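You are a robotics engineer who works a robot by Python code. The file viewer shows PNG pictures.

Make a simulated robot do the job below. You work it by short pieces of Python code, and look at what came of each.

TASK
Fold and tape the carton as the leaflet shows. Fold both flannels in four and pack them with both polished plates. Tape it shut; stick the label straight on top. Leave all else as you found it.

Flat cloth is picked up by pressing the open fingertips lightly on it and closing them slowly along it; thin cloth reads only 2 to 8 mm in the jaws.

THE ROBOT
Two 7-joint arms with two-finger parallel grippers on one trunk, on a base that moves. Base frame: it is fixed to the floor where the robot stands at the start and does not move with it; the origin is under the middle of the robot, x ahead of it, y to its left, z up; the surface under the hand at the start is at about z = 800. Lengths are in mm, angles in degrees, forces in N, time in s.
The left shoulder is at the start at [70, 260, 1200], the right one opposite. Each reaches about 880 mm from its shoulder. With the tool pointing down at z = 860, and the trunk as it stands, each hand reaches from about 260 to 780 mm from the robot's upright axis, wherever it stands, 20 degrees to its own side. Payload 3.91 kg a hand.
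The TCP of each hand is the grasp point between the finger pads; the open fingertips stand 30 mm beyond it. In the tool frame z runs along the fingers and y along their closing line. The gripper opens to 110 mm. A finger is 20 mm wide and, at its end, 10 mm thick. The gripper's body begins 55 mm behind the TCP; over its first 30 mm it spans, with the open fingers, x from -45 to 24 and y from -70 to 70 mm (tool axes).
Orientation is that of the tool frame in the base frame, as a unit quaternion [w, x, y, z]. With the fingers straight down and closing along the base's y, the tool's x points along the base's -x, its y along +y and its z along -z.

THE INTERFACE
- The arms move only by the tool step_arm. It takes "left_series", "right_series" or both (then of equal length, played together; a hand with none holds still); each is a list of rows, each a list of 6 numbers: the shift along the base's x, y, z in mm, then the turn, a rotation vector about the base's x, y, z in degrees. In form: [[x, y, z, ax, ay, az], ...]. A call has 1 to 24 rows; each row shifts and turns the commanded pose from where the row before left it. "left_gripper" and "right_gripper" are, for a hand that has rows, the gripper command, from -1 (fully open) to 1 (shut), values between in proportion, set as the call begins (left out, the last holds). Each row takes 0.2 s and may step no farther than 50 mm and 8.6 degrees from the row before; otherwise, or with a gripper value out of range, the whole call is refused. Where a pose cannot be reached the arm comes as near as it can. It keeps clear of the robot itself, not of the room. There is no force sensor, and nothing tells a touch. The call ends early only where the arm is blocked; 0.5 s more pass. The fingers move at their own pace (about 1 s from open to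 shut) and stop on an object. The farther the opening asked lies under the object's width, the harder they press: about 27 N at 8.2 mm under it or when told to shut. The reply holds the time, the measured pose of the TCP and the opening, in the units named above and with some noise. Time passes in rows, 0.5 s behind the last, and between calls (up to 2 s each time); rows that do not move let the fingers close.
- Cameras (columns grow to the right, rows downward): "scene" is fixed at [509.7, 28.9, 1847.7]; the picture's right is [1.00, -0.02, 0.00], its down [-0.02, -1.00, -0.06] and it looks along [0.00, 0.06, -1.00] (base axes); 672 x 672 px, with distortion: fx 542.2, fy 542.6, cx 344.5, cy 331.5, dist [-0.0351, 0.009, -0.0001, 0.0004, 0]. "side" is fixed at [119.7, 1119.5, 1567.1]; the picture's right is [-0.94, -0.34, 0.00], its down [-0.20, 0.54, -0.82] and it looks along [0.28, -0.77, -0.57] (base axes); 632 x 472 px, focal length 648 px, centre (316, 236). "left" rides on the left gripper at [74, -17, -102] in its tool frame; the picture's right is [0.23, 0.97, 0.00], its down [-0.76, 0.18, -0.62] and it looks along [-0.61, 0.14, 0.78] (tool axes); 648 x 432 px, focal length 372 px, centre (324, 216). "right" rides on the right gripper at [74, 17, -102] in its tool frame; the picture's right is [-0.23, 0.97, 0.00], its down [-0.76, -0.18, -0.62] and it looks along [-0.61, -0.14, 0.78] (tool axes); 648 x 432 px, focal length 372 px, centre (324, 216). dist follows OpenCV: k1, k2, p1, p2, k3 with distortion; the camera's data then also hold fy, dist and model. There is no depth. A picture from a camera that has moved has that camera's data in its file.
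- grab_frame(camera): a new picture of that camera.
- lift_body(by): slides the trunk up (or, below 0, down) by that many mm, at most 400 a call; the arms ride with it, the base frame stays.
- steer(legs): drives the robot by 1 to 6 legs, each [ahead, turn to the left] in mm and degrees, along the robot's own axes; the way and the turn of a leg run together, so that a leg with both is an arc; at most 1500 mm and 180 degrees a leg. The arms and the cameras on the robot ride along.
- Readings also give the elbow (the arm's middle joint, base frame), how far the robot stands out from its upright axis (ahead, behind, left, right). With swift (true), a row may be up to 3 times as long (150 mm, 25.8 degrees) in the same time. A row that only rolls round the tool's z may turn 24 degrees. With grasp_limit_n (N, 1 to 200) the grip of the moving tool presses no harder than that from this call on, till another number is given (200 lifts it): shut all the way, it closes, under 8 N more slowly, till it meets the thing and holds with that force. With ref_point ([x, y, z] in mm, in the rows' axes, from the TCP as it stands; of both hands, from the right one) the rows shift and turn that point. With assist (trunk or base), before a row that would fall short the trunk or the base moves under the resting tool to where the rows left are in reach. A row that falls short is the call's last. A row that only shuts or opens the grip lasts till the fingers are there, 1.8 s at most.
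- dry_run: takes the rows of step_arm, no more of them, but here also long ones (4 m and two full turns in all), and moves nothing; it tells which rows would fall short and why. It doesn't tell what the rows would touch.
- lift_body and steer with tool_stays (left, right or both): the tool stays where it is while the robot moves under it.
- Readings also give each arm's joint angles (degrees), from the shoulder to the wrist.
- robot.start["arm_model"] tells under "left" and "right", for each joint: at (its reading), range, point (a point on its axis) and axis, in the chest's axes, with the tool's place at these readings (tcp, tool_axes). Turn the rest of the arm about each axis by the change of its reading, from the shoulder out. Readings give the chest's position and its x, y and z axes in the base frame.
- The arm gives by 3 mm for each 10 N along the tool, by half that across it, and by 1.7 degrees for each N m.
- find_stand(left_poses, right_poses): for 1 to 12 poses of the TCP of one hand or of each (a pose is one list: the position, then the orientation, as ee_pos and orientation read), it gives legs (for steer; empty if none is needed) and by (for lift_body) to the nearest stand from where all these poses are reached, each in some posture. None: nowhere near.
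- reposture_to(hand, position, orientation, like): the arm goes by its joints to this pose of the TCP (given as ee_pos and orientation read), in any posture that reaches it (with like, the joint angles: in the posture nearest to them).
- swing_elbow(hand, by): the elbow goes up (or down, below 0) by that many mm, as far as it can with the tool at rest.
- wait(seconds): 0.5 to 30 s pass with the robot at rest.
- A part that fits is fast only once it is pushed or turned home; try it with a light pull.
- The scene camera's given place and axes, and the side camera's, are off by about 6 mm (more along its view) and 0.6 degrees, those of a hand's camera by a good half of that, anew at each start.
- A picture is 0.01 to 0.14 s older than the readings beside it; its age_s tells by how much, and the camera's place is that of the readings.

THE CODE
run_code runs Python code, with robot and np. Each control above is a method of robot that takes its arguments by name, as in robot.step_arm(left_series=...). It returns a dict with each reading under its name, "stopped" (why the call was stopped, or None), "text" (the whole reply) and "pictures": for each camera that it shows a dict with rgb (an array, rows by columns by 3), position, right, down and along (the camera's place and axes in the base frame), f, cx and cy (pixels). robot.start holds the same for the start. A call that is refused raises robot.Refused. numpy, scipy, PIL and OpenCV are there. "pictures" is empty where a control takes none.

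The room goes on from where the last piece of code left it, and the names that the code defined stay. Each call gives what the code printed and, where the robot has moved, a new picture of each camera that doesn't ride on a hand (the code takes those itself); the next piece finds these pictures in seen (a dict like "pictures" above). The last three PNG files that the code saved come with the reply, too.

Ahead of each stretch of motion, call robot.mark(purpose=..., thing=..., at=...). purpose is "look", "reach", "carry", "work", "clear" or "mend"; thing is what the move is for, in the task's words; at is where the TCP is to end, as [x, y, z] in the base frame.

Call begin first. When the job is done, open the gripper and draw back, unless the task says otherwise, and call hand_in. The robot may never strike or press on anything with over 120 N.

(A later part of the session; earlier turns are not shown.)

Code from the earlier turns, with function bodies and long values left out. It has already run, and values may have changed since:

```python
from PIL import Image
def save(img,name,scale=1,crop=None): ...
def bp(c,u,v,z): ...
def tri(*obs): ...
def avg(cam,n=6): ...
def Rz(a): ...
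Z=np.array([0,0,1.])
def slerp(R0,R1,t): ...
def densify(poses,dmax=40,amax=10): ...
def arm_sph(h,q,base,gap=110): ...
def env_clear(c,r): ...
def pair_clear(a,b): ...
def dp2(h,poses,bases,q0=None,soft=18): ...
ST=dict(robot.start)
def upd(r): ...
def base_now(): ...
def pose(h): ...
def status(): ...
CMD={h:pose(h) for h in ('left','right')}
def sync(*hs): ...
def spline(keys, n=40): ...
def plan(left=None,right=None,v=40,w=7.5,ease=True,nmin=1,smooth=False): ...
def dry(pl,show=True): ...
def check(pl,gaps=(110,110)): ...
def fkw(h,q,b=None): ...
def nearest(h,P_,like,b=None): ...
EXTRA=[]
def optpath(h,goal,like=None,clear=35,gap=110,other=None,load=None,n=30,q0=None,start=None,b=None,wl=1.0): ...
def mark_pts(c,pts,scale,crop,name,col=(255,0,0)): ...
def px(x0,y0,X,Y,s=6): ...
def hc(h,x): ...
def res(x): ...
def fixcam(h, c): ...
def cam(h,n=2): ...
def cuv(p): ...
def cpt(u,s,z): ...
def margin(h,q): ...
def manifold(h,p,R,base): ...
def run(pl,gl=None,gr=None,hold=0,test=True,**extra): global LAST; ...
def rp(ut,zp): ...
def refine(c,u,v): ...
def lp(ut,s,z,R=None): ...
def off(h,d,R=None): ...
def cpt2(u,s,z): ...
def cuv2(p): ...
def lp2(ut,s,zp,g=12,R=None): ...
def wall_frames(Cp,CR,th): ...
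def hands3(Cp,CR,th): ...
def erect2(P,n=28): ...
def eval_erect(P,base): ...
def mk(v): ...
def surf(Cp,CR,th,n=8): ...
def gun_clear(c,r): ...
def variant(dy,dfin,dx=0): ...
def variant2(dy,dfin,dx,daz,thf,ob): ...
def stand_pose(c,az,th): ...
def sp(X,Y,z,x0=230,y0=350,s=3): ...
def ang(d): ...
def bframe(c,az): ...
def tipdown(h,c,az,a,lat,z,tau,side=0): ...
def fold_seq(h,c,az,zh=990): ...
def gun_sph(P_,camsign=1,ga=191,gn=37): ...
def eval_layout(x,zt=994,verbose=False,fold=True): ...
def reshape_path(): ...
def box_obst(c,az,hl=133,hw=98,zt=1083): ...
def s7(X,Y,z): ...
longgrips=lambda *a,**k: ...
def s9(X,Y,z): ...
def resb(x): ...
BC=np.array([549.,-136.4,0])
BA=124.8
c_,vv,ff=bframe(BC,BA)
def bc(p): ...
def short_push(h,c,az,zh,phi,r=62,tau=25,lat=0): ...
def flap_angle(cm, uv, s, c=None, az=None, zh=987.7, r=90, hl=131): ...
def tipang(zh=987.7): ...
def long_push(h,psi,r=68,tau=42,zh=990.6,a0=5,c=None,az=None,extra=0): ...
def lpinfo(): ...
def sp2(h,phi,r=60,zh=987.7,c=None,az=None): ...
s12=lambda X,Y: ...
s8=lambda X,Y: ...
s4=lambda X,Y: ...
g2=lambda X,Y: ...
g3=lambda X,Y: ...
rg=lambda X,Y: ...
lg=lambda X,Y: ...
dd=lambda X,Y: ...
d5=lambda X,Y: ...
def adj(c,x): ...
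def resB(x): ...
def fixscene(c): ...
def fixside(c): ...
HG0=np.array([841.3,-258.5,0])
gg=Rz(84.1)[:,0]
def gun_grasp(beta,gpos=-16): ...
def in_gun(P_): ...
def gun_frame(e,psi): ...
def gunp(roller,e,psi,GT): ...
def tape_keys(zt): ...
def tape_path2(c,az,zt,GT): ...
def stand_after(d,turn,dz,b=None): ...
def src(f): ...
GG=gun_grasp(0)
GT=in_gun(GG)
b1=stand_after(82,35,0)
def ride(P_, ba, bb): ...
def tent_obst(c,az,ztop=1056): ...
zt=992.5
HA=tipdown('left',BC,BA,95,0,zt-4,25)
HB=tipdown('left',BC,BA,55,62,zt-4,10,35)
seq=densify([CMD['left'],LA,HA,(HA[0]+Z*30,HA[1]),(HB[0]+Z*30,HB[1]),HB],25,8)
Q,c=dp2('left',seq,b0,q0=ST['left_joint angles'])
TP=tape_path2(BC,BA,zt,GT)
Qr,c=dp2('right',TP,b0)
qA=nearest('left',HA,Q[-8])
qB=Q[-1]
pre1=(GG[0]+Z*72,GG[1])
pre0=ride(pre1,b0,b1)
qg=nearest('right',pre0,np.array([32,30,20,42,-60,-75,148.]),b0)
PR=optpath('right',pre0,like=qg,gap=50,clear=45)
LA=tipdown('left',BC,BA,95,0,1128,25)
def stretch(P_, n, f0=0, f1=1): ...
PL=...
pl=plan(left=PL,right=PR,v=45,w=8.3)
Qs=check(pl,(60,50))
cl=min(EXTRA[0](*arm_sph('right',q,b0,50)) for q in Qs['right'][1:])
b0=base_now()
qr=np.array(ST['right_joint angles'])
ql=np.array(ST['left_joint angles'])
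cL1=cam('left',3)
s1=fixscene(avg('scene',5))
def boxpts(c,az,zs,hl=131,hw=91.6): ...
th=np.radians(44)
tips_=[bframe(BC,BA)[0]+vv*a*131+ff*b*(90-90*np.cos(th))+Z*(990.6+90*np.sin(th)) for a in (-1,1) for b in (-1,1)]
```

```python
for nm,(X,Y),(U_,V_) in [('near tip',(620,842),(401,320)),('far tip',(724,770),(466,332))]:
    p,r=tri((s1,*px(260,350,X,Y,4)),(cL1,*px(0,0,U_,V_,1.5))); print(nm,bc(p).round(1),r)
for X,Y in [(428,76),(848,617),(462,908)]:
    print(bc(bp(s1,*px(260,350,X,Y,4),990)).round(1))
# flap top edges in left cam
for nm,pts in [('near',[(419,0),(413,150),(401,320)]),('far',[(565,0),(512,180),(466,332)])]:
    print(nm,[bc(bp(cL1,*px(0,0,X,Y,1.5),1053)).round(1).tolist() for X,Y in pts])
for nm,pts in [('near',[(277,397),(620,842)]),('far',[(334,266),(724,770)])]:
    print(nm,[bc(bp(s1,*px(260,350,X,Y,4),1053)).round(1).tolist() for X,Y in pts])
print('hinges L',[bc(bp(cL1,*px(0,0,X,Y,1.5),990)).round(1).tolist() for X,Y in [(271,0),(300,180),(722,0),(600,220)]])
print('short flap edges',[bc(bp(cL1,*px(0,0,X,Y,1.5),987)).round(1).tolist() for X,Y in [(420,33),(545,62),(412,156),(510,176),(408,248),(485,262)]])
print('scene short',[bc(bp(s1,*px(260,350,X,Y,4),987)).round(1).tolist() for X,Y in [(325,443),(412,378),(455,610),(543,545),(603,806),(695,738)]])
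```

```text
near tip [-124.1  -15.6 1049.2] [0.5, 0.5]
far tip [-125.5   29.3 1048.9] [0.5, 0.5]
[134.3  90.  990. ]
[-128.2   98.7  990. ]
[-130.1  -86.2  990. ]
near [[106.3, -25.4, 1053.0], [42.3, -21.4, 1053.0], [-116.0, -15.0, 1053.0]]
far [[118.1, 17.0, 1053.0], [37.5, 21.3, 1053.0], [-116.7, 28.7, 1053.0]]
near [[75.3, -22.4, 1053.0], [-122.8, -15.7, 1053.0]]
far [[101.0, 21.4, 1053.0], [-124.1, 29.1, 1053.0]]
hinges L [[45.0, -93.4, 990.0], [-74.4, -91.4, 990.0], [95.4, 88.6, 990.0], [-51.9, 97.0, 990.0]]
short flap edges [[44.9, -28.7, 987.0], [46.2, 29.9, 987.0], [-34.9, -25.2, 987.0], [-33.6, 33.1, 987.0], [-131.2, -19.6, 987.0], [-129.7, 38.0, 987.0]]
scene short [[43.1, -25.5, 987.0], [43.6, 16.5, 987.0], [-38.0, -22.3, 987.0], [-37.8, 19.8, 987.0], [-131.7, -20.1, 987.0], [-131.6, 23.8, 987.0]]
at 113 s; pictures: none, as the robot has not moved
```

```python
BC=BC+vv*2.5+ff*1.3; BA=127.5; _,vv,ff=bframe(BC,BA); print(BC)
EXTRA[:]=[tent_obst(BC,BA)]
robot.mark(purpose='reach',thing='tape gun',at=[float(x) for x in GG[0]])
r=upd(robot.steer(legs=[[82,35]])); print(r['text']); sync(); status()
cR=cam('right',3); save(cR,'a.png',1.5)
```

```text
[ 548.6 -133.6    0. ]
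t: 115.5
left_ee_pos: [503.5, 223.2, 1156.4]
left_orientation: [0.215, 0.171, 0.961, -0.038]
left_finger_gap: 59.9
left_joint angles: [92.6, 15.5, -99.2, 124.6, -68.4, -24.6, 148.0]
left_elbow: [365.0, 493.0, 1439.0]
right_ee_pos: [838.5, -278.1, 906.8]
right_orientation: [0.0, 0.743, 0.669, -0.002]
right_finger_gap: 60.4
right_joint angles: [39.6, 39.8, -12.7, 33.8, -71.7, -49.4, 172.8]
right_elbow: [603.0, -317.0, 1219.0]
trunk travel left (down, up): [-937.0, 3.0]
robot x, y, heading: [122.1, -6.3, 27.2]
stands out: [590.0, 280.0, 400.0, 680.0]
chest position: [124.3, -6.6, 1427.0]
chest axes: [[0.8879, 0.4601, 0.0007], [-0.4601, 0.8879, 0.0011], [-0.0001, -0.0013, 1.0]]
left [ 503.5  223.2 1156.4] z [0.4, -0.15, -0.9] x [-0.85, 0.31, -0.43] gap 59.9 q [93, 16, -99, 125, -68, -25, 148]
right [ 838.5 -278.1  906.8] z [-0.0, -0.0, -1.0] x [0.1, 0.99, -0.0] gap 60.4 q [40, 40, -13, 34, -72, -49, 173]
base [124.3, -6.6, 27.4, 1427.0] t 115.5
at 115 s; pictures: scene, side, a.png
```

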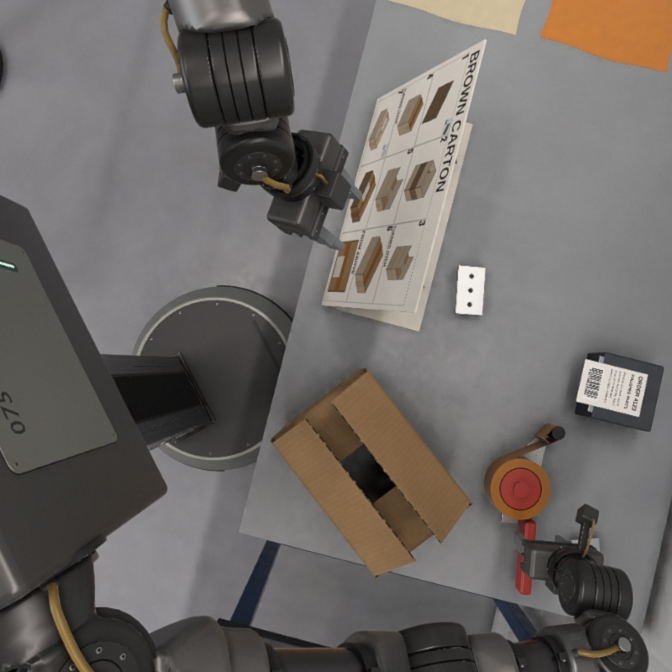

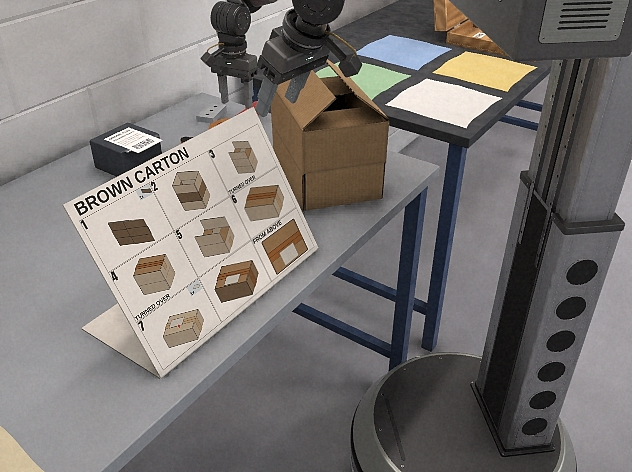

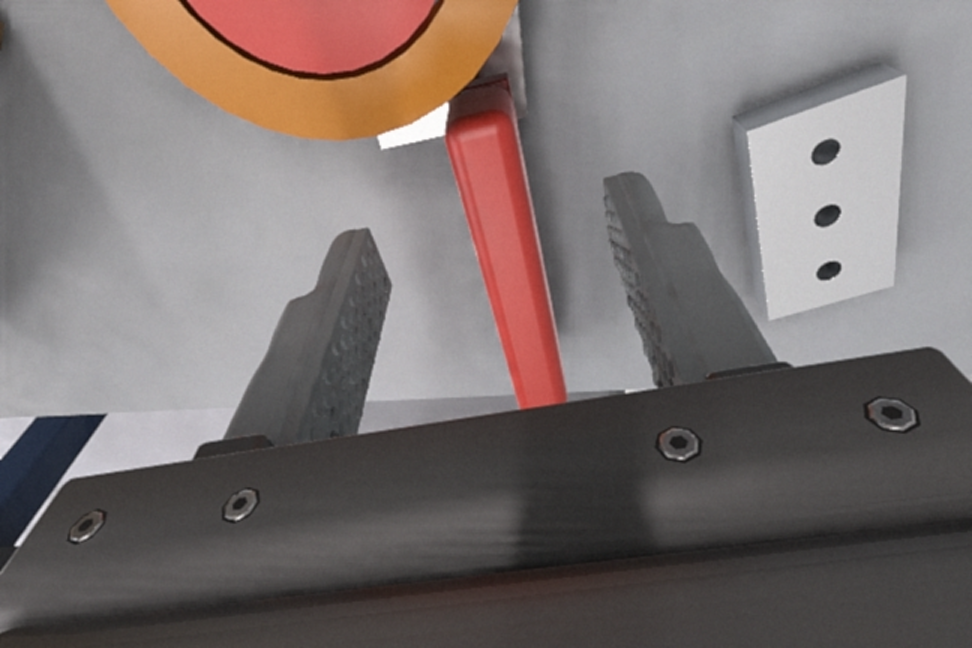

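```python
s2=fixscene(avg('scene',6)); REFGUN=s2; REFGUN_R=cR; REFGUN_POSE=pose('right')
nn=np.cross(gg,Z)
def gc(p): return np.array([(p-HG0)@gg,(p-HG0)@nn,p[2]])
for nm,z,pts in [('handle L',837,[(446,135),(518,410)]),('handle R',837,[(514,118),(567,402)]),('handle end',839,[(480,112)]),('roll edge',855,[(108,0),(200,95),(335,139),(440,108),(518,0)]),('white plate',803,[(382,149),(377,136),(444,135)])]:
    print(nm,[gc(bp(cR,*px(0,0,X,Y,1.5),z)).round(1).tolist() for X,Y in pts])
print('plate2',[bp(cR,*px(0,0,X,Y,1.5),814).round(1).tolist() for X,Y in [(746,131),(906,75),(894,286),(769,319),(826,152),(827,215),(828,271)]])
a=mark_pts(s2,boxpts(BC,BA,[990.6]),4,(260,350,500,600),'b.png')
save(cR,'a.png',4,(220,0,400,160))
```

```text
handle L [[-5.7, -10.9, 837.0], [-132.9, -13.2, 837.0]]
handle R [[-5.3, 10.6, 837.0], [-132.7, 8.9, 837.0]]
handle end [[-0.6, 1.1, 839.0]]
roll edge [[50.4, -78.4, 855.0], [25.6, -68.8, 855.0], [6.4, -38.5, 855.0], [7.8, -7.8, 855.0], [28.0, 17.5, 855.0]]
white plate [[-16.8, -41.1, 803.0], [-11.7, -41.2, 803.0], [-17.0, -16.9, 803.0]]
plate2 [[925.0, -303.3, 814.0], [975.6, -301.2, 814.0], [980.7, -392.1, 814.0], [930.4, -393.5, 814.0], [951.7, -320.5, 814.0], [952.9, -347.3, 814.0], [954.1, -374.9, 814.0]]
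at 115 s; pictures: b.png, a.png
```

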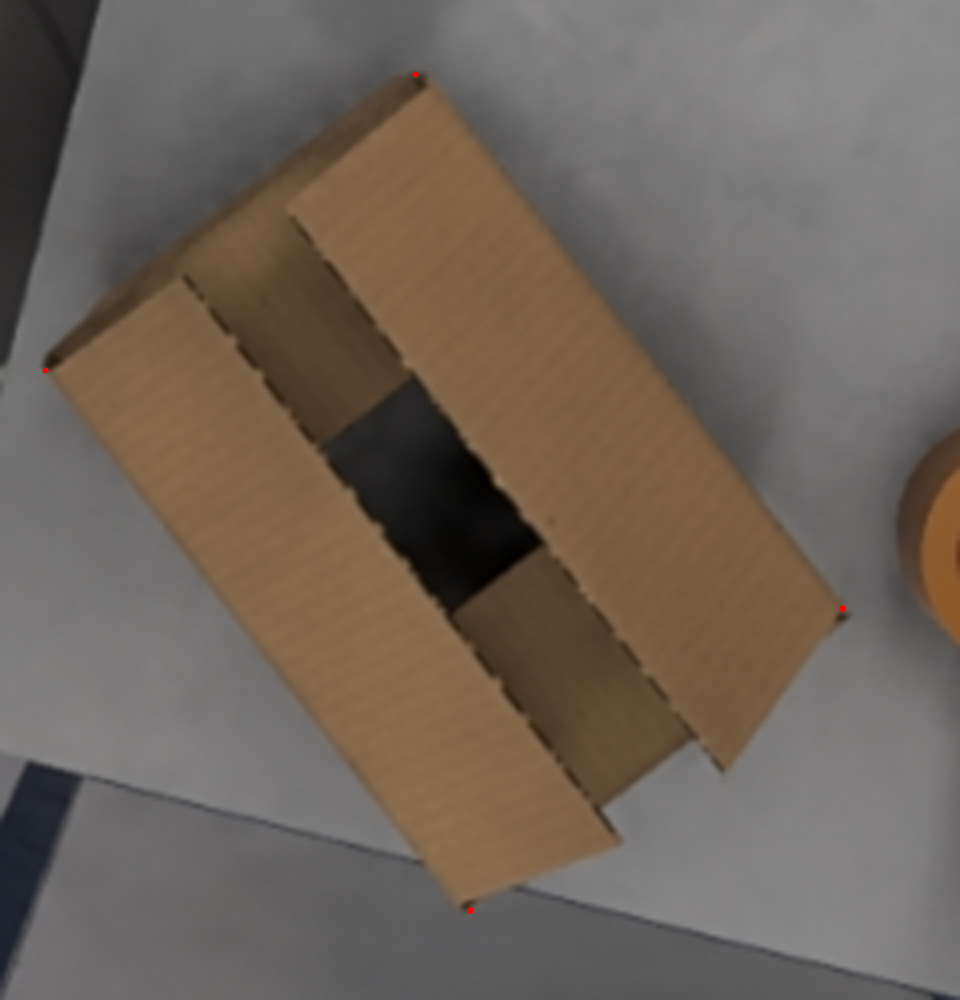

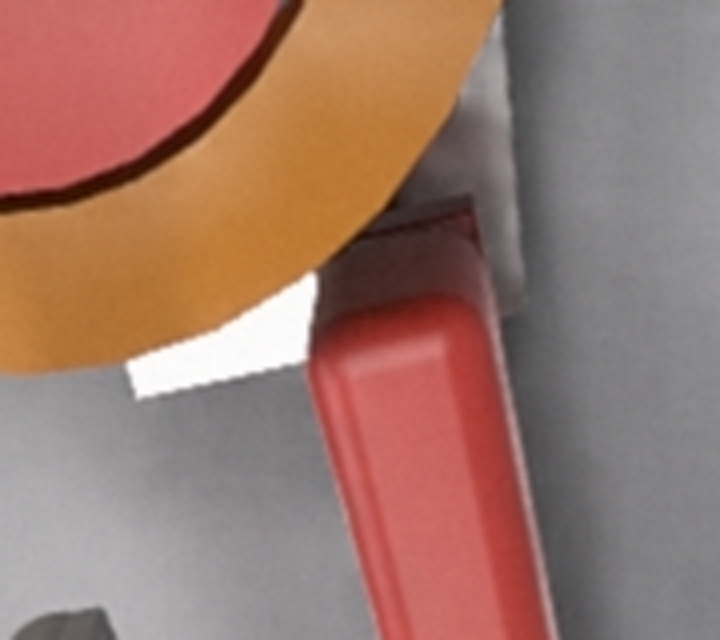

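```python
GG=(HG0+gg*(-15)+nn*(-0.4)+Z*837,Rz(-0.6)@gun_grasp(0)[1])
pl=plan(right=[(GG[0]+Z*35,GG[1]),GG],v=25); Qs=check(pl,(60,50))
if run(pl,gr=48):
    cR=cam('right',2); save(cR,'a.png',1.5); status()
```

```text
n 4 {'Rtable': (1, 3)} {'right': (9, 12, [35, 30, 9, 24, -40, -60, 134])}
err {'right': ([0.4, 0.8, 0.3], 0.2, 48.5)}
right joints allow a turn about the tool's z of: [130.0, -310.0]
left [ 503.8  224.3 1156. ] z [0.4, -0.15, -0.9] x [-0.85, 0.31, -0.43] gap 59.9 q [92, 16, -99, 125, -68, -25, 148]
right [ 839.8 -272.6  837.3] z [-0.0, 0.0, -1.0] x [0.11, 0.99, -0.0] gap 48.5 q [44, 32, -8, 10, -45, -47, 142]
base [124.6, -5.2, 27.4, 1427.6] t 116.7
at 117 s; pictures: scene, side, a.png
```

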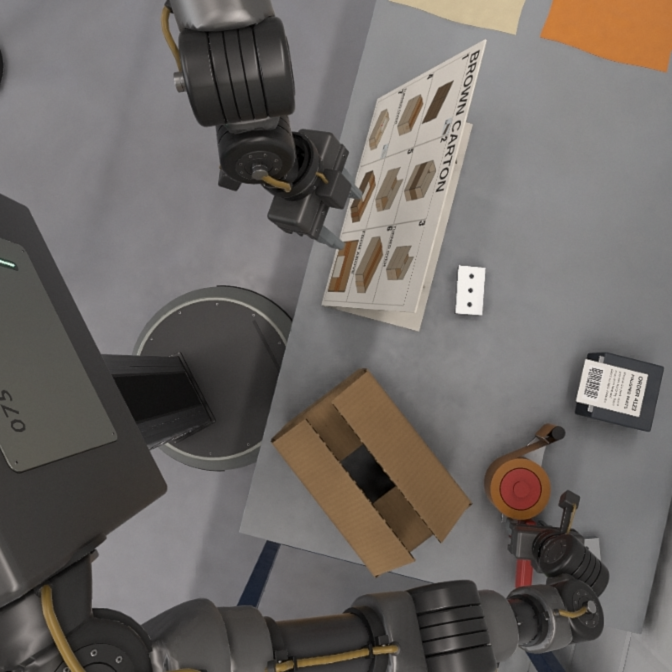

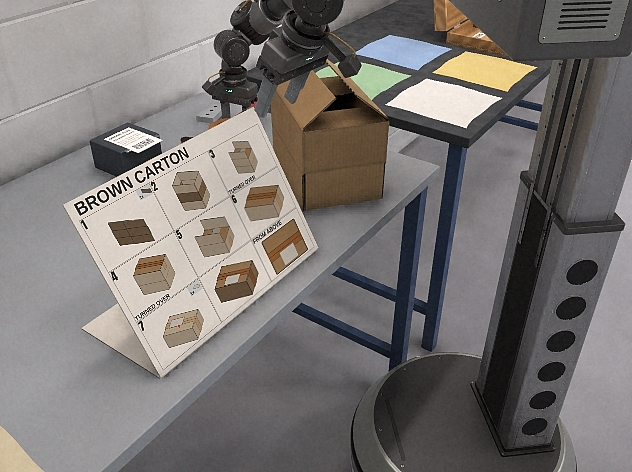

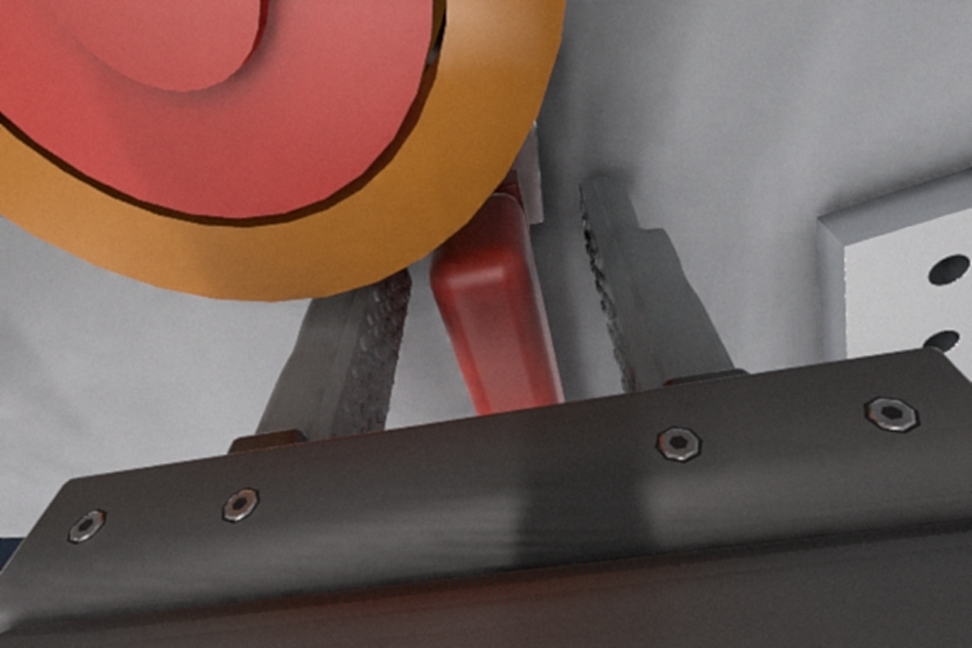

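```python
run({'right':[CMD['right']]},gr=0,test=False); status()
cG0=cam('right',2); PG0=pose('right'); GRASP_CMD=CMD['right']
s3=fixscene(avg('scene',4))
robot.mark(purpose='carry',thing='tape gun',at=[float(x) for x in GG[0]+Z*75])
pl=plan(right=[off('right',[0,0,20]),off('right',[8,-3,75])],v=20)
print(run(pl)); status()
cG1=cam('right',2)
save(np.vstack([cG0['rgb'],cG1['rgb']]),'a.png',1.3)
```

```text
err {'right': ([-0.2, 0.8, -0.3], 0.2, 21.9)}
right joints allow a turn about the tool's z of: [130.0, -310.0]
left [ 503.8  224.6 1156. ] z [0.4, -0.15, -0.9] x [-0.85, 0.31, -0.43] gap 59.9 q [92, 16, -99, 125, -68, -25, 148]
right [ 839.2 -272.6  836.7] z [-0.0, 0.0, -1.0] x [0.11, 0.99, -0.0] gap 21.9 q [44, 32, -8, 10, -45, -46, 142]
base [124.6, -4.9, 27.4, 1427.6] t 117.6
err {'right': ([0.3, 0.4, -0.2], 0.6, 21.9)}
right joints allow a turn about the tool's z of: [220.0, -360.0]
True
left [ 504.2  224.2 1156. ] z [0.4, -0.15, -0.9] x [-0.85, 0.31, -0.43] gap 59.9 q [93, 16, -99, 125, -68, -25, 148]
right [ 847.7 -276.   911.8] z [0.0, -0.01, -1.0] x [0.11, 0.99, -0.01] gap 21.9 q [38, 37, 0, 33, -69, -60, 164]
base [125.1, -5.3, 27.4, 1426.8] t 119.0
at 119 s; pictures: scene, side, a.png
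```

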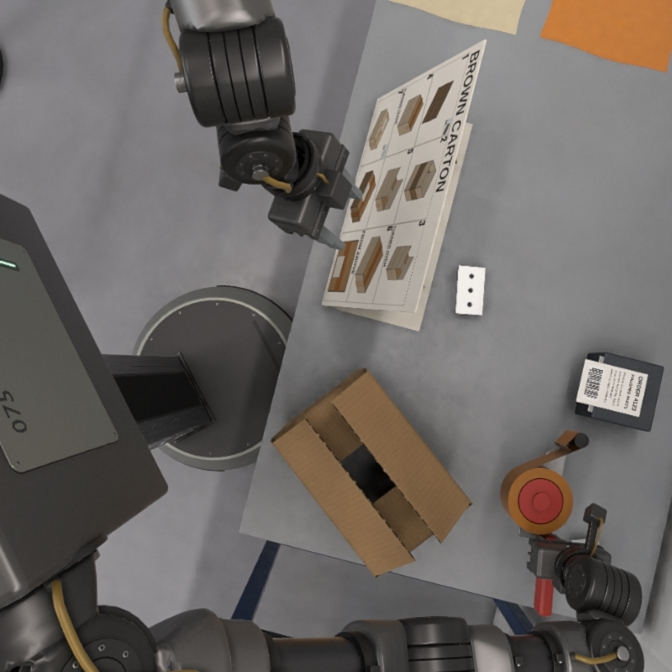

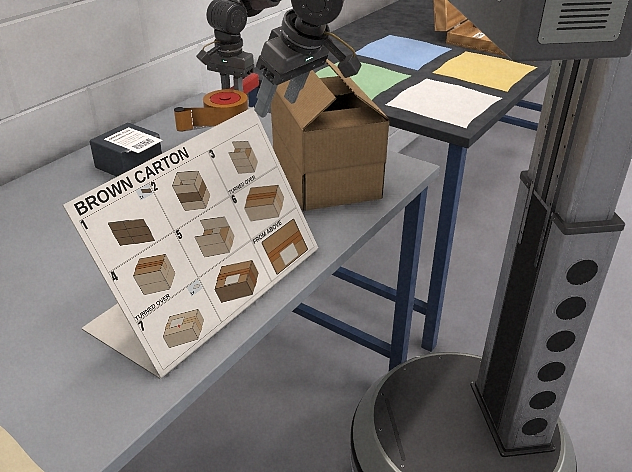

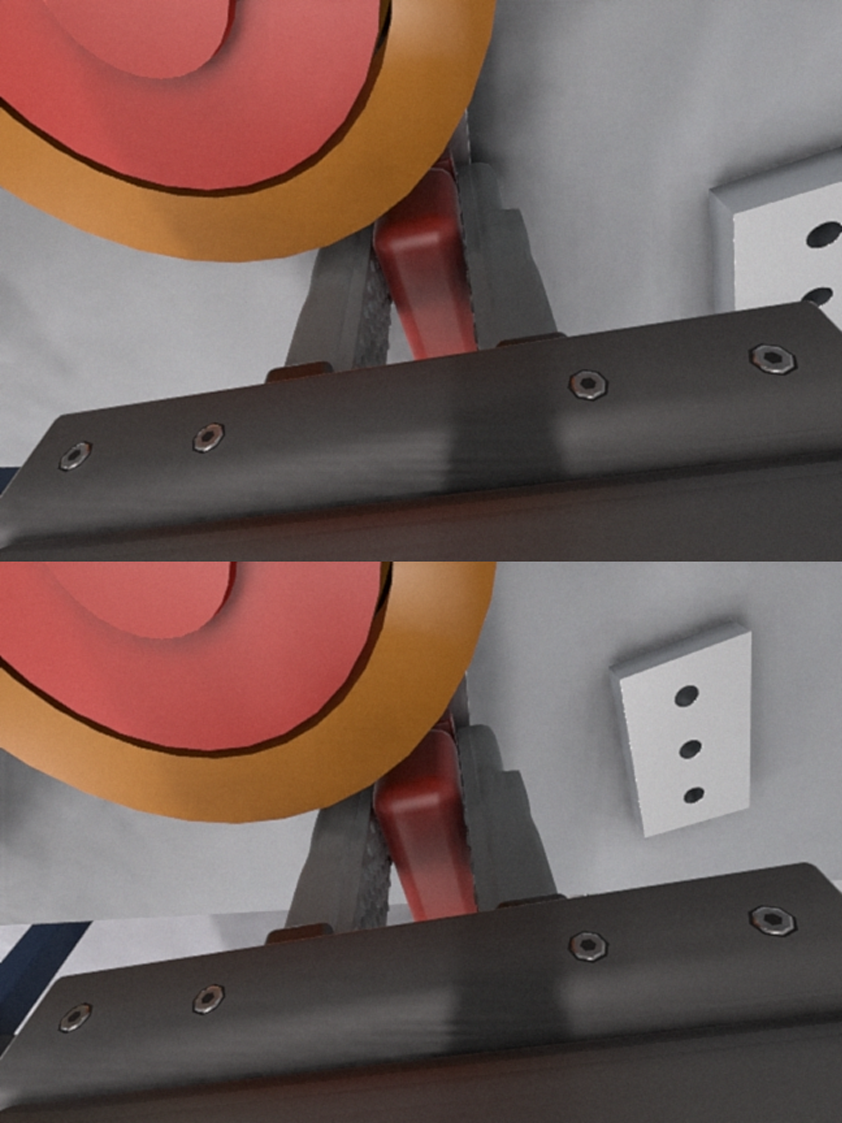

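```python
GT=in_gun(PG0); print(GT)
sR=fixscene(avg('scene',5)); dR=fixside(avg('side',5))
# gun spheres in gun frame (g,n,a) about roller centre
GS=np.array([[0,0,0,13],[0,0,18,13],[0,0,-18,13],[-10,-22,0,8],[-10,-22,20,8],[-10,-22,-20,8]]+[[-106+38*np.cos(t),-61+38*np.sin(t),zz,18] for t in np.linspace(0,2*np.pi,10,endpoint=False) for zz in(-11,11)]+[[-106,-61,-22,16],[-50,-30,20,12],[-150,-36,15,14],[-180,-65,24,8]]+[[g,-36,0,17] for g in(-180,-210,-240,-270,-285)],float)
def gun_in_tool(): return np.c_[(GS[:,:3]-GT[0])@GT[1],GS[:,3]]
GL=gun_in_tool()
def gsph(P_): return P_[0]+GL[:,:3]@P_[1].T,GL[:,3]
a=mark_pts(sR,gsph(pose('right'))[0],4,(480,410,640,630),None); b_=mark_pts(dR,gsph(pose('right'))[0],6,(160,50,280,150),None)
Image.fromarray(a).save('a.png'); Image.fromarray(b_).save('b.png')
b1=base_now(); qr=np.array(ST['right_joint angles']); ql=np.array(ST['left_joint angles'])
for t in np.linspace(0,1,12):
    b=stand_after(-82*t,-35*t,0); s=arm_sph('right',qr,b,22); l=arm_sph('left',ql,b,60); g=gsph(fkw('right',qr,b))
    print(round(EXTRA[0](*s)),round(EXTRA[0](*g)),round(EXTRA[0](*l)),round(env_clear(*l)['leaflet']),fkw('right',qr,b)[0].round())
```

```text
(array([-180.1,  -36.7,   -9.7]), array([[ 1., -0., -0.],
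       [ 0.,  1., -0.],
       [ 0.,  0.,  1.]]))
86 76 203 126 [ 848. -277.  913.]
101 69 182 114 [ 825. -320.  913.]
121 81 161 103 [ 800. -361.  913.]
146 98 141 94 [ 772. -402.  913.]
163 112 121 86 [ 743. -440.  913.]
172 125 103 80 [ 711. -477.  913.]
185 134 87 78 [ 677. -512.  913.]
205 145 75 85 [ 641. -545.  913.]
225 160 70 99 [ 604. -576.  913.]
243 181 71 118 [ 565. -605.  913.]
266 207 71 141 [ 524. -632.  913.]
292 236 70 164 [ 482. -656.  913.]
at 119 s; pictures: a.png, b.png
```

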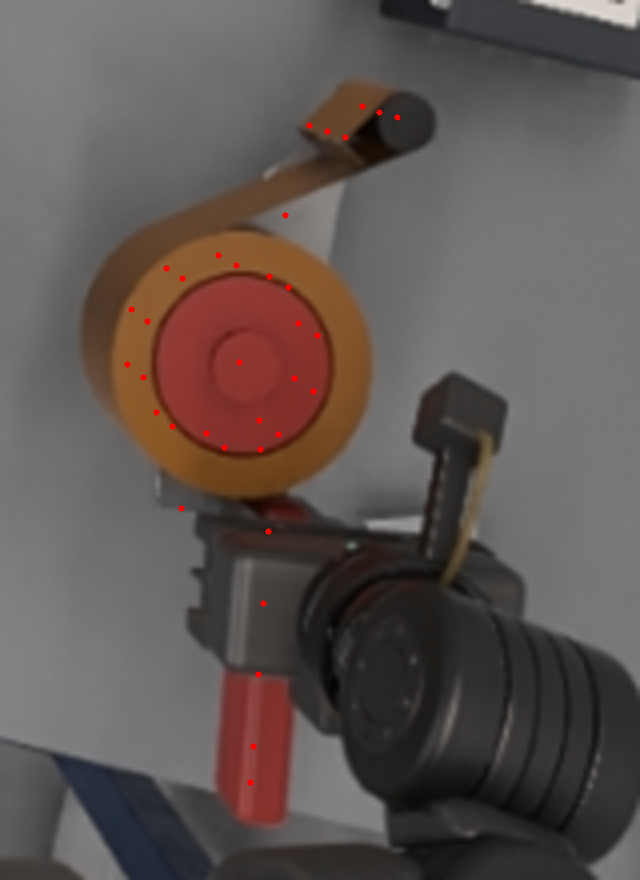

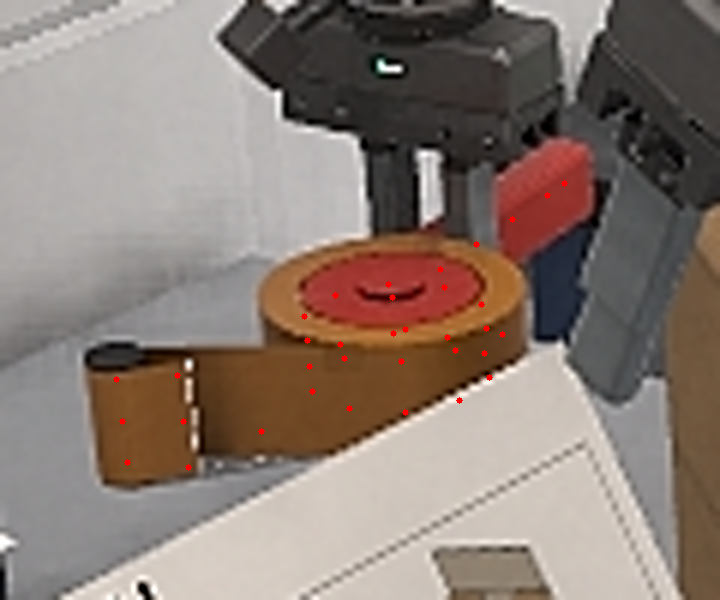

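```python
robot.mark(purpose='carry',thing='tape gun',at=[482.,-656.,913.])
r=upd(robot.steer(legs=[[-82,-35]])); sync(); status(); b0=base_now()
cL=cam('left',3); save(cL,'a.png',1.5)
```

```text
left [ 487.5  -50.8 1155.7] z [0.24, -0.35, -0.91] x [-0.51, 0.75, -0.43] gap 59.9 q [93, 15, -99, 125, -68, -25, 148]
right [ 480.1 -657.4  911.2] z [-0.0, -0.0, -1.0] x [0.67, 0.75, -0.0] gap 21.9 q [38, 37, 0, 33, -69, -60, 164]
base [45.9, -19.8, -7.8, 1426.8] t 121.7
at 122 s; pictures: scene, side, a.png
```

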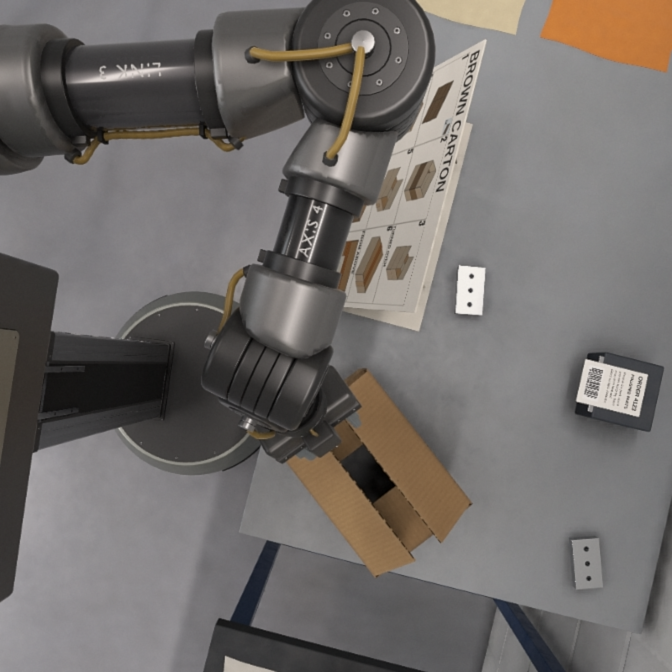

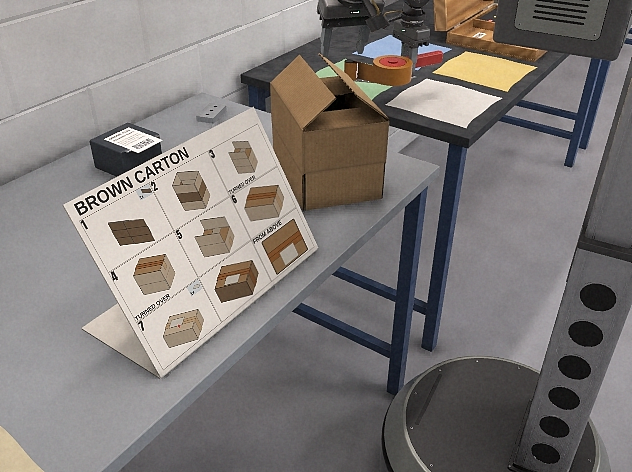

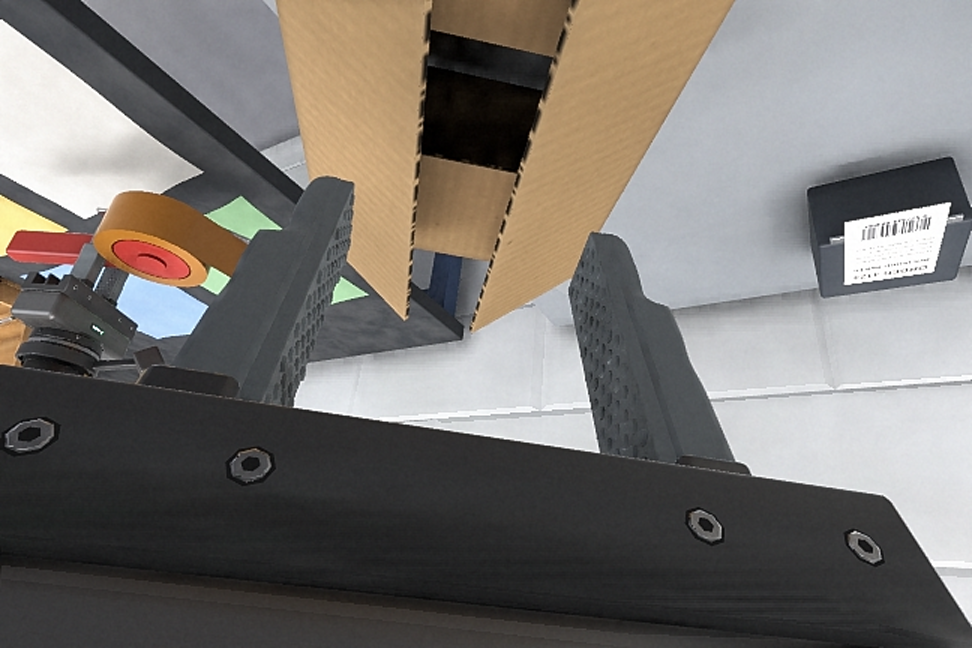

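```python
zt=992.5
def GP(a,dz,psi,lat=0,c=None,az=None,z0=None):
    c_,v,f=bframe(BC if c is None else c,BA if az is None else az)
    return gunp(c_+v*a+f*lat+Z*((zt if z0 is None else z0)+dz),-v,psi,GT)
G0=GP(-170,-48,-45)
q0=np.array(ST['right_joint angles'])
qg=nearest('right',G0,np.array([38,35,-50,60,0,30,95.]),b0); print(qg.round())
PR=optpath('right',G0,like=qg,gap=22,clear=45,load=GL)
print(np.array([np.r_[P_[0],gsph(P_)[0][0]] for P_ in PR[::3]]).round())
LA=tipdown('left',BC,BA,95,0,1062,25)
PL=stretch([CMD['left'],LA],len(PR),0.45,1.0)
pl=plan(left=PL,right=PR,v=40,w=7.5); Qs=check(pl,(52,22)); dry(pl)
print([round(EXTRA[0](*gsph(P_))) for P_ in pl['right']]); print([round(min(env_clear(*gsph(P_)).values())) for P_ in pl['right']]); print([round(EXTRA[0](*arm_sph('right',q,b0,22))) for q in Qs['right']])
```

```text
[ 46.  28. -56.  37.  -6.  46.  92.]
[[ 493. -651.  913.  630. -529.  913.]
 [ 528. -629.  922.  631. -478.  944.]
 [ 561. -605.  932.  621. -435.  967.]
 [ 594. -582.  943.  608. -402.  981.]
 [ 625. -559.  955.  597. -380.  983.]
 [ 655. -537.  970.  592. -364.  976.]
 [ 683. -514.  987.  597. -352.  964.]
 [ 706. -487. 1005.  611. -339.  952.]
 [ 724. -454. 1023.  630. -318.  944.]
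 [ 736. -412. 1041.  648. -283.  943.]]
n 21 {'Rtable2': (65, 0)} {'left': (14, 3, [96, 10, -120, 121, -49, -32, 148]), 'right': (12, 7, [46, 25, -44, 33, -23, 46, 76])}
every row is in reach
[230, 211, 191, 173, 154, 136, 119, 105, 92, 82, 73, 66, 61, 58, 55, 53, 51, 49, 44, 33, 24]
[55, 57, 60, 63, 66, 69, 73, 74, 76, 78, 81, 85, 91, 98, 108, 107, 104, 103, 106, 115, 120]
[288, 276, 264, 253, 243, 233, 224, 216, 208, 201, 195, 188, 182, 175, 168, 161, 153, 142, 130, 114, 104]
at 122 s; pictures: scene, side
```

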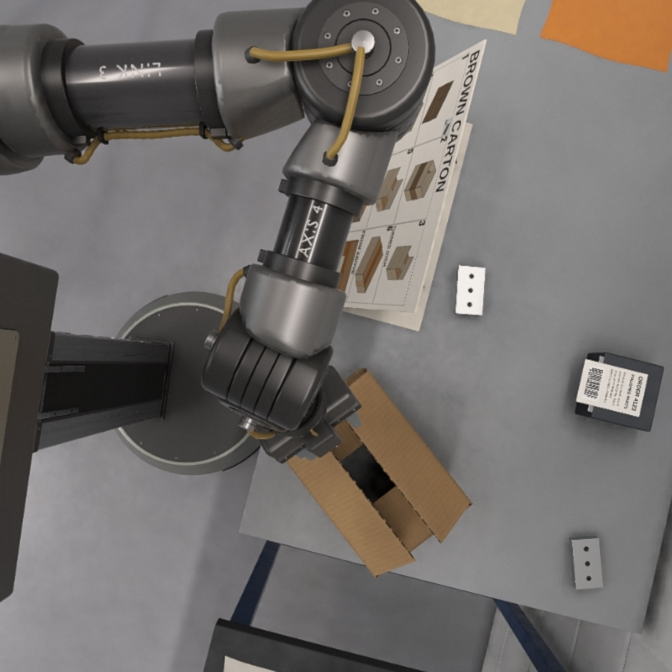

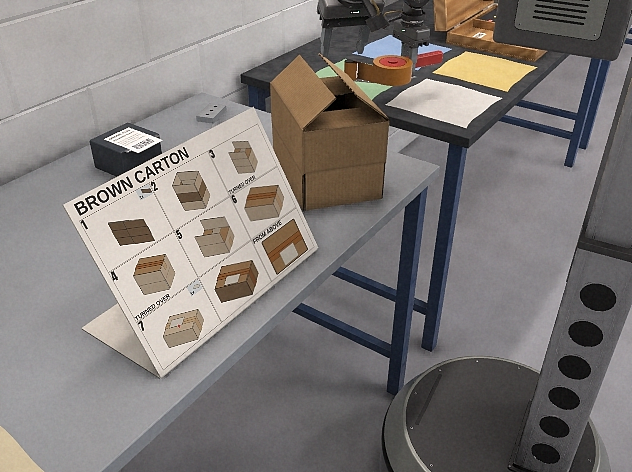

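```python
robot.mark(purpose='carry',thing='tape gun',at=[float(x) for x in G0[0]])
print(run(pl,gl=54)); status()
cL=cam('left',3); save(cL,'a.png',1.5)
```

```text
err {'left': ([0.4, 0.3, 0.3], 0.3, 54.0), 'right': ([0.1, 0.4, -0.2], 0.2, 21.9)}
left joints allow a turn about the tool's z of: [320.0, -30.0]
right joints allow a turn about the tool's z of: [110.0, -310.0]
True
left [ 483.5  -47.9 1089.5] z [0.25, -0.33, -0.91] x [-0.56, 0.72, -0.42] gap 54.0 q [84, 15, -103, 120, -66, -33, 145]
right [ 737.9 -395.6 1045.7] z [0.79, 0.61, -0.0] x [-0.44, 0.56, -0.7] gap 21.9 q [50, 22, -35, 20, -41, 47, 58]
base [46.2, -19.1, -7.8, 1426.5] t 126.4
at 126 s; pictures: scene, side, a.png
```

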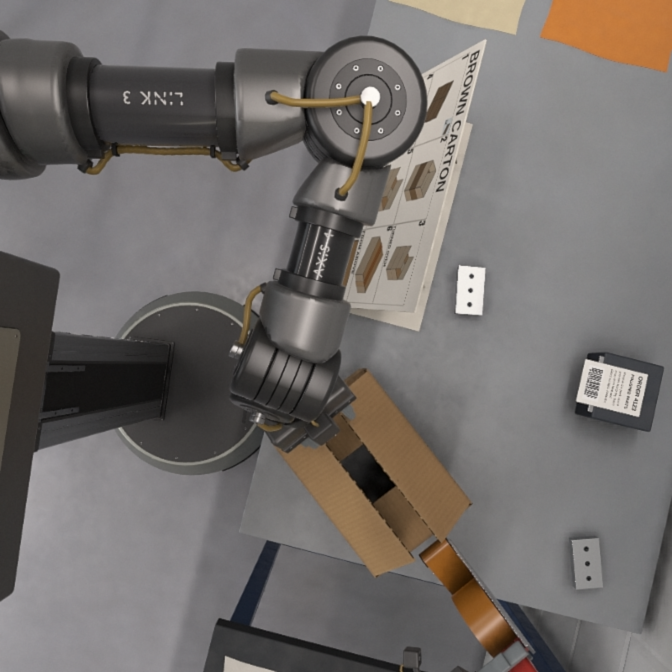

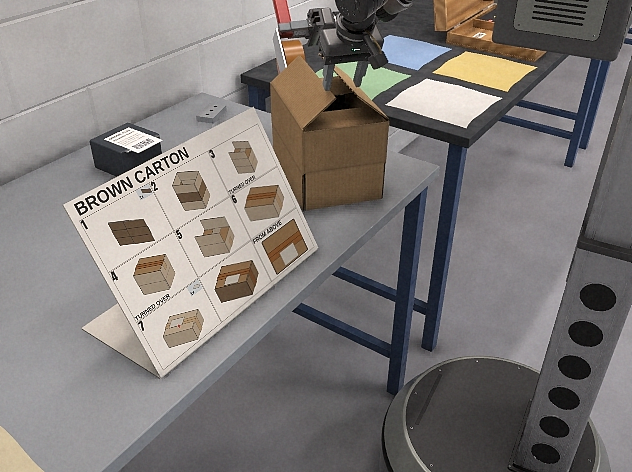

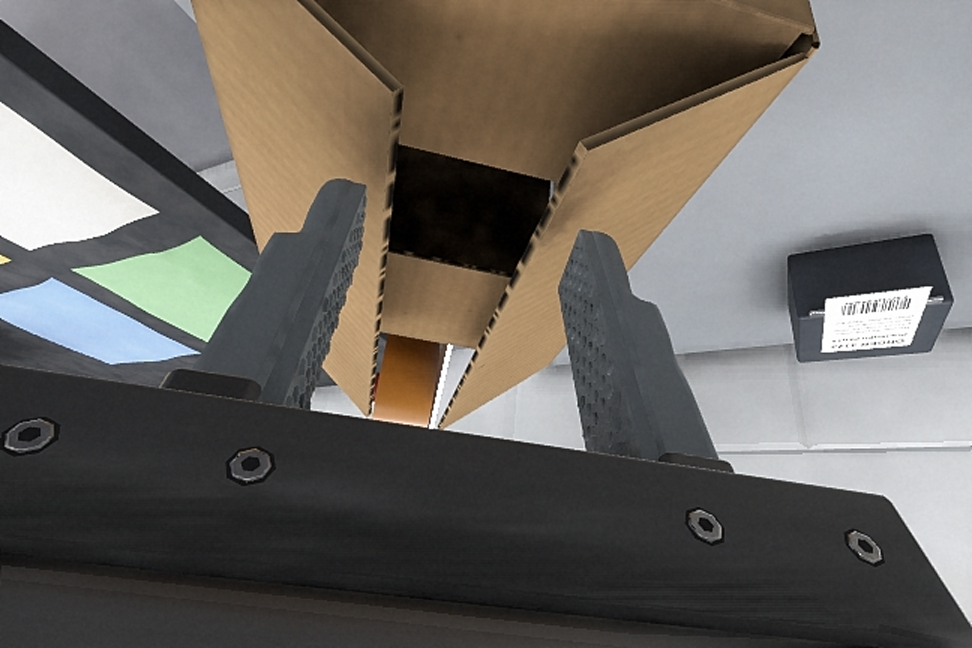

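```python
sA=fixscene(avg('scene',4))
pts={'near':[(400,92),(388,225),(380,330)],'far':[(583,147),(520,270),(478,352)]}
for k in pts: print(k,[bc(bp(cL,*px(0,0,X,Y,1.5),1049)).round(1).tolist() for X,Y in pts[k]])
print(bc(pose('left')[0]+30*pose('left')[1][:,2]))
HA=tipdown('left',BC,BA,95,0,991.5,25)
robot.mark(purpose='work',thing='long flaps of the carton',at=[float(x) for x in HA[0]])
pl=plan(left=[HA],v=12); print(run(pl)); status()
cL=cam('left',3); save(cL,'a.png',1.5); sB=fixscene(avg('scene',5)); save(sB,'b.png',4,(260,380,540,672))
```

```text
near [[126.8, -22.0, 1049.0], [76.7, -22.1, 1049.0], [2.1, -21.7, 1049.0]]
far [[123.3, 21.8, 1049.0], [66.5, 21.5, 1049.0], [-3.0, 21.2, 1049.0]]
[  95.1    0.5 1062.3]
err {'left': ([-0.2, 0.4, 5.8], 0.4, 53.0)}
left joints allow a turn about the tool's z of: [320.0, -40.0]
True
left [ 482.9  -47.8 1024.5] z [0.26, -0.34, -0.9] x [-0.55, 0.72, -0.43] gap 53.0 q [75, 16, -106, 114, -57, -40, 132]
right [ 736.3 -395.4 1046.9] z [0.79, 0.61, -0.0] x [-0.43, 0.56, -0.7] gap 21.9 q [50, 22, -35, 20, -41, 47, 58]
base [44.2, -18.8, -7.8, 1427.1] t 128.1
at 128 s; pictures: scene, side, a.png, b.png
```

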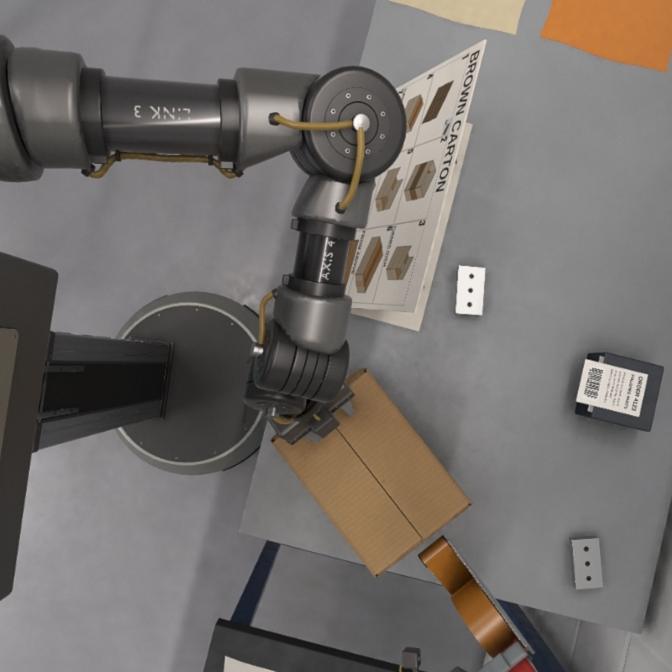

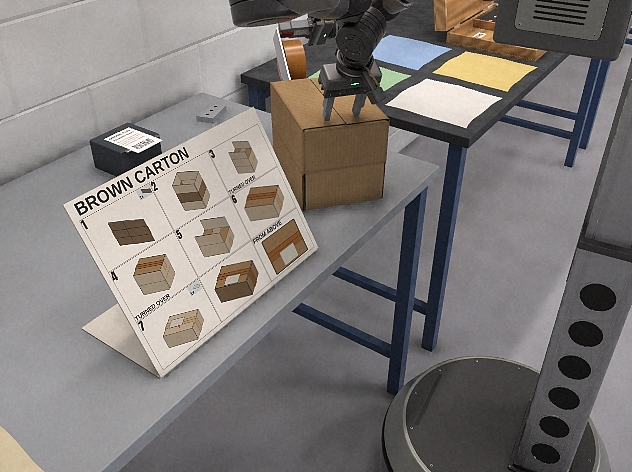

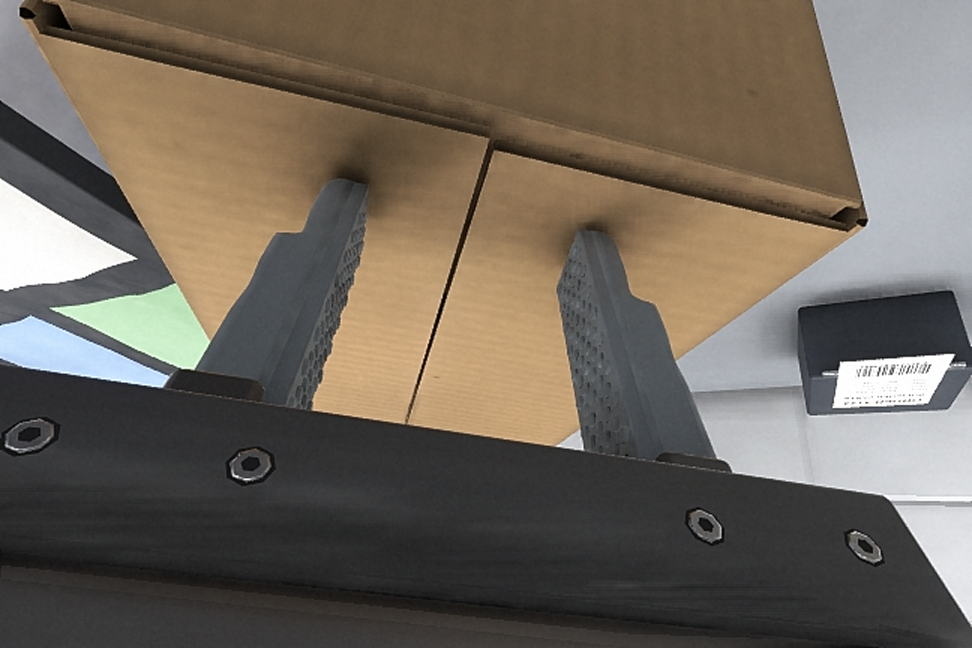

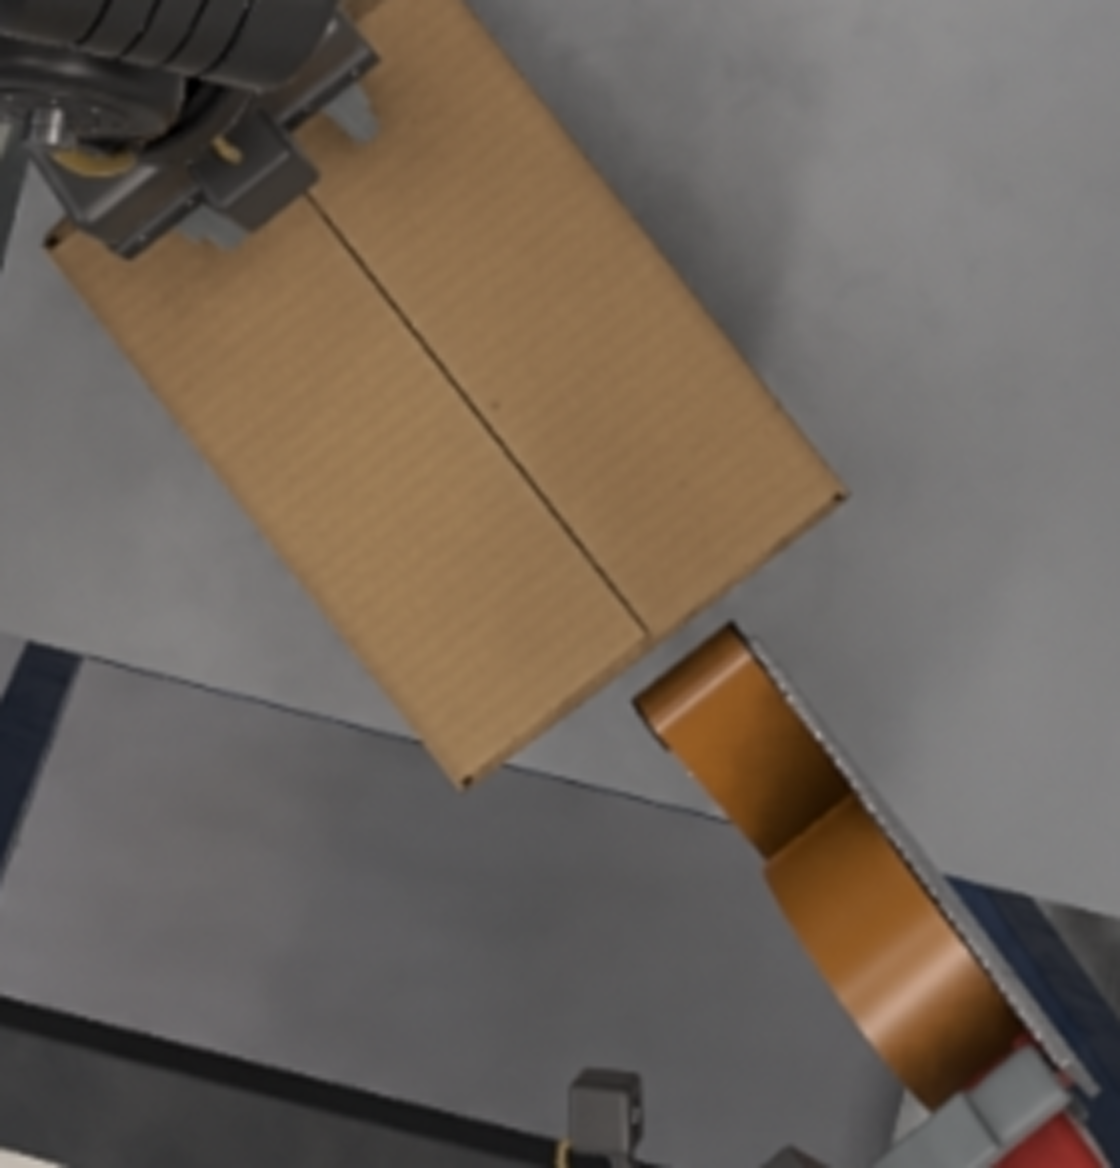

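```python
f=lambda X,Y,z: bc(bp(sB,*px(260,380,X,Y,4),z)).round(1).tolist()
print('seam',f(310,200,992.5),f(646,633,992.5),'wall edge',f(651,642,989),f(848,497,989),f(464,793,989),f(42,243,989))
print('roller lead',f(632,703,948),f(731,621,948))
print('L seam',[bc(bp(cL,*px(0,0,X,Y,1.5),992.8)).round(1).tolist() for X,Y in [(490,150),(447,290),(407,422)]])
print('L near wall edge',[bc(bp(cL,*px(0,0,X,Y,1.5),988)).round(1).tolist() for X,Y in [(860,204),(490,105),(150,20)]])
def roller_now(): 
    p,R=pose('right'); F=R@GT[1].T; return bc(p-F@GT[0]).round(1), round(float(np.degrees(np.arctan2(-F[:,0]@vv,-F[2,0]))),1)
print(roller_now())
save(sB,'a.png',10,(400,510,480,590))
```

```text
seam [82.8, 0.6, 992.5] [-125.9, -1.7, 992.5] wall edge [-130.9, -2.6, 989.0] [-135.5, 91.1, 989.0] [-130.7, -94.5, 989.0] [134.2, -91.2, 989.0]
roller lead [-158.7, -27.7, 948.0] [-158.3, 23.9, 948.0]
L seam [[125.4, -0.7, 992.8], [60.0, -0.9, 992.8], [-101.7, -1.1, 992.8]]
L near wall edge [[129.8, 89.6, 988.0], [133.2, -2.8, 988.0], [134.4, -70.4, 988.0]]
(array([-168.9,   -1. ,  945.1]), -44.9)
at 128 s; pictures: a.png
```

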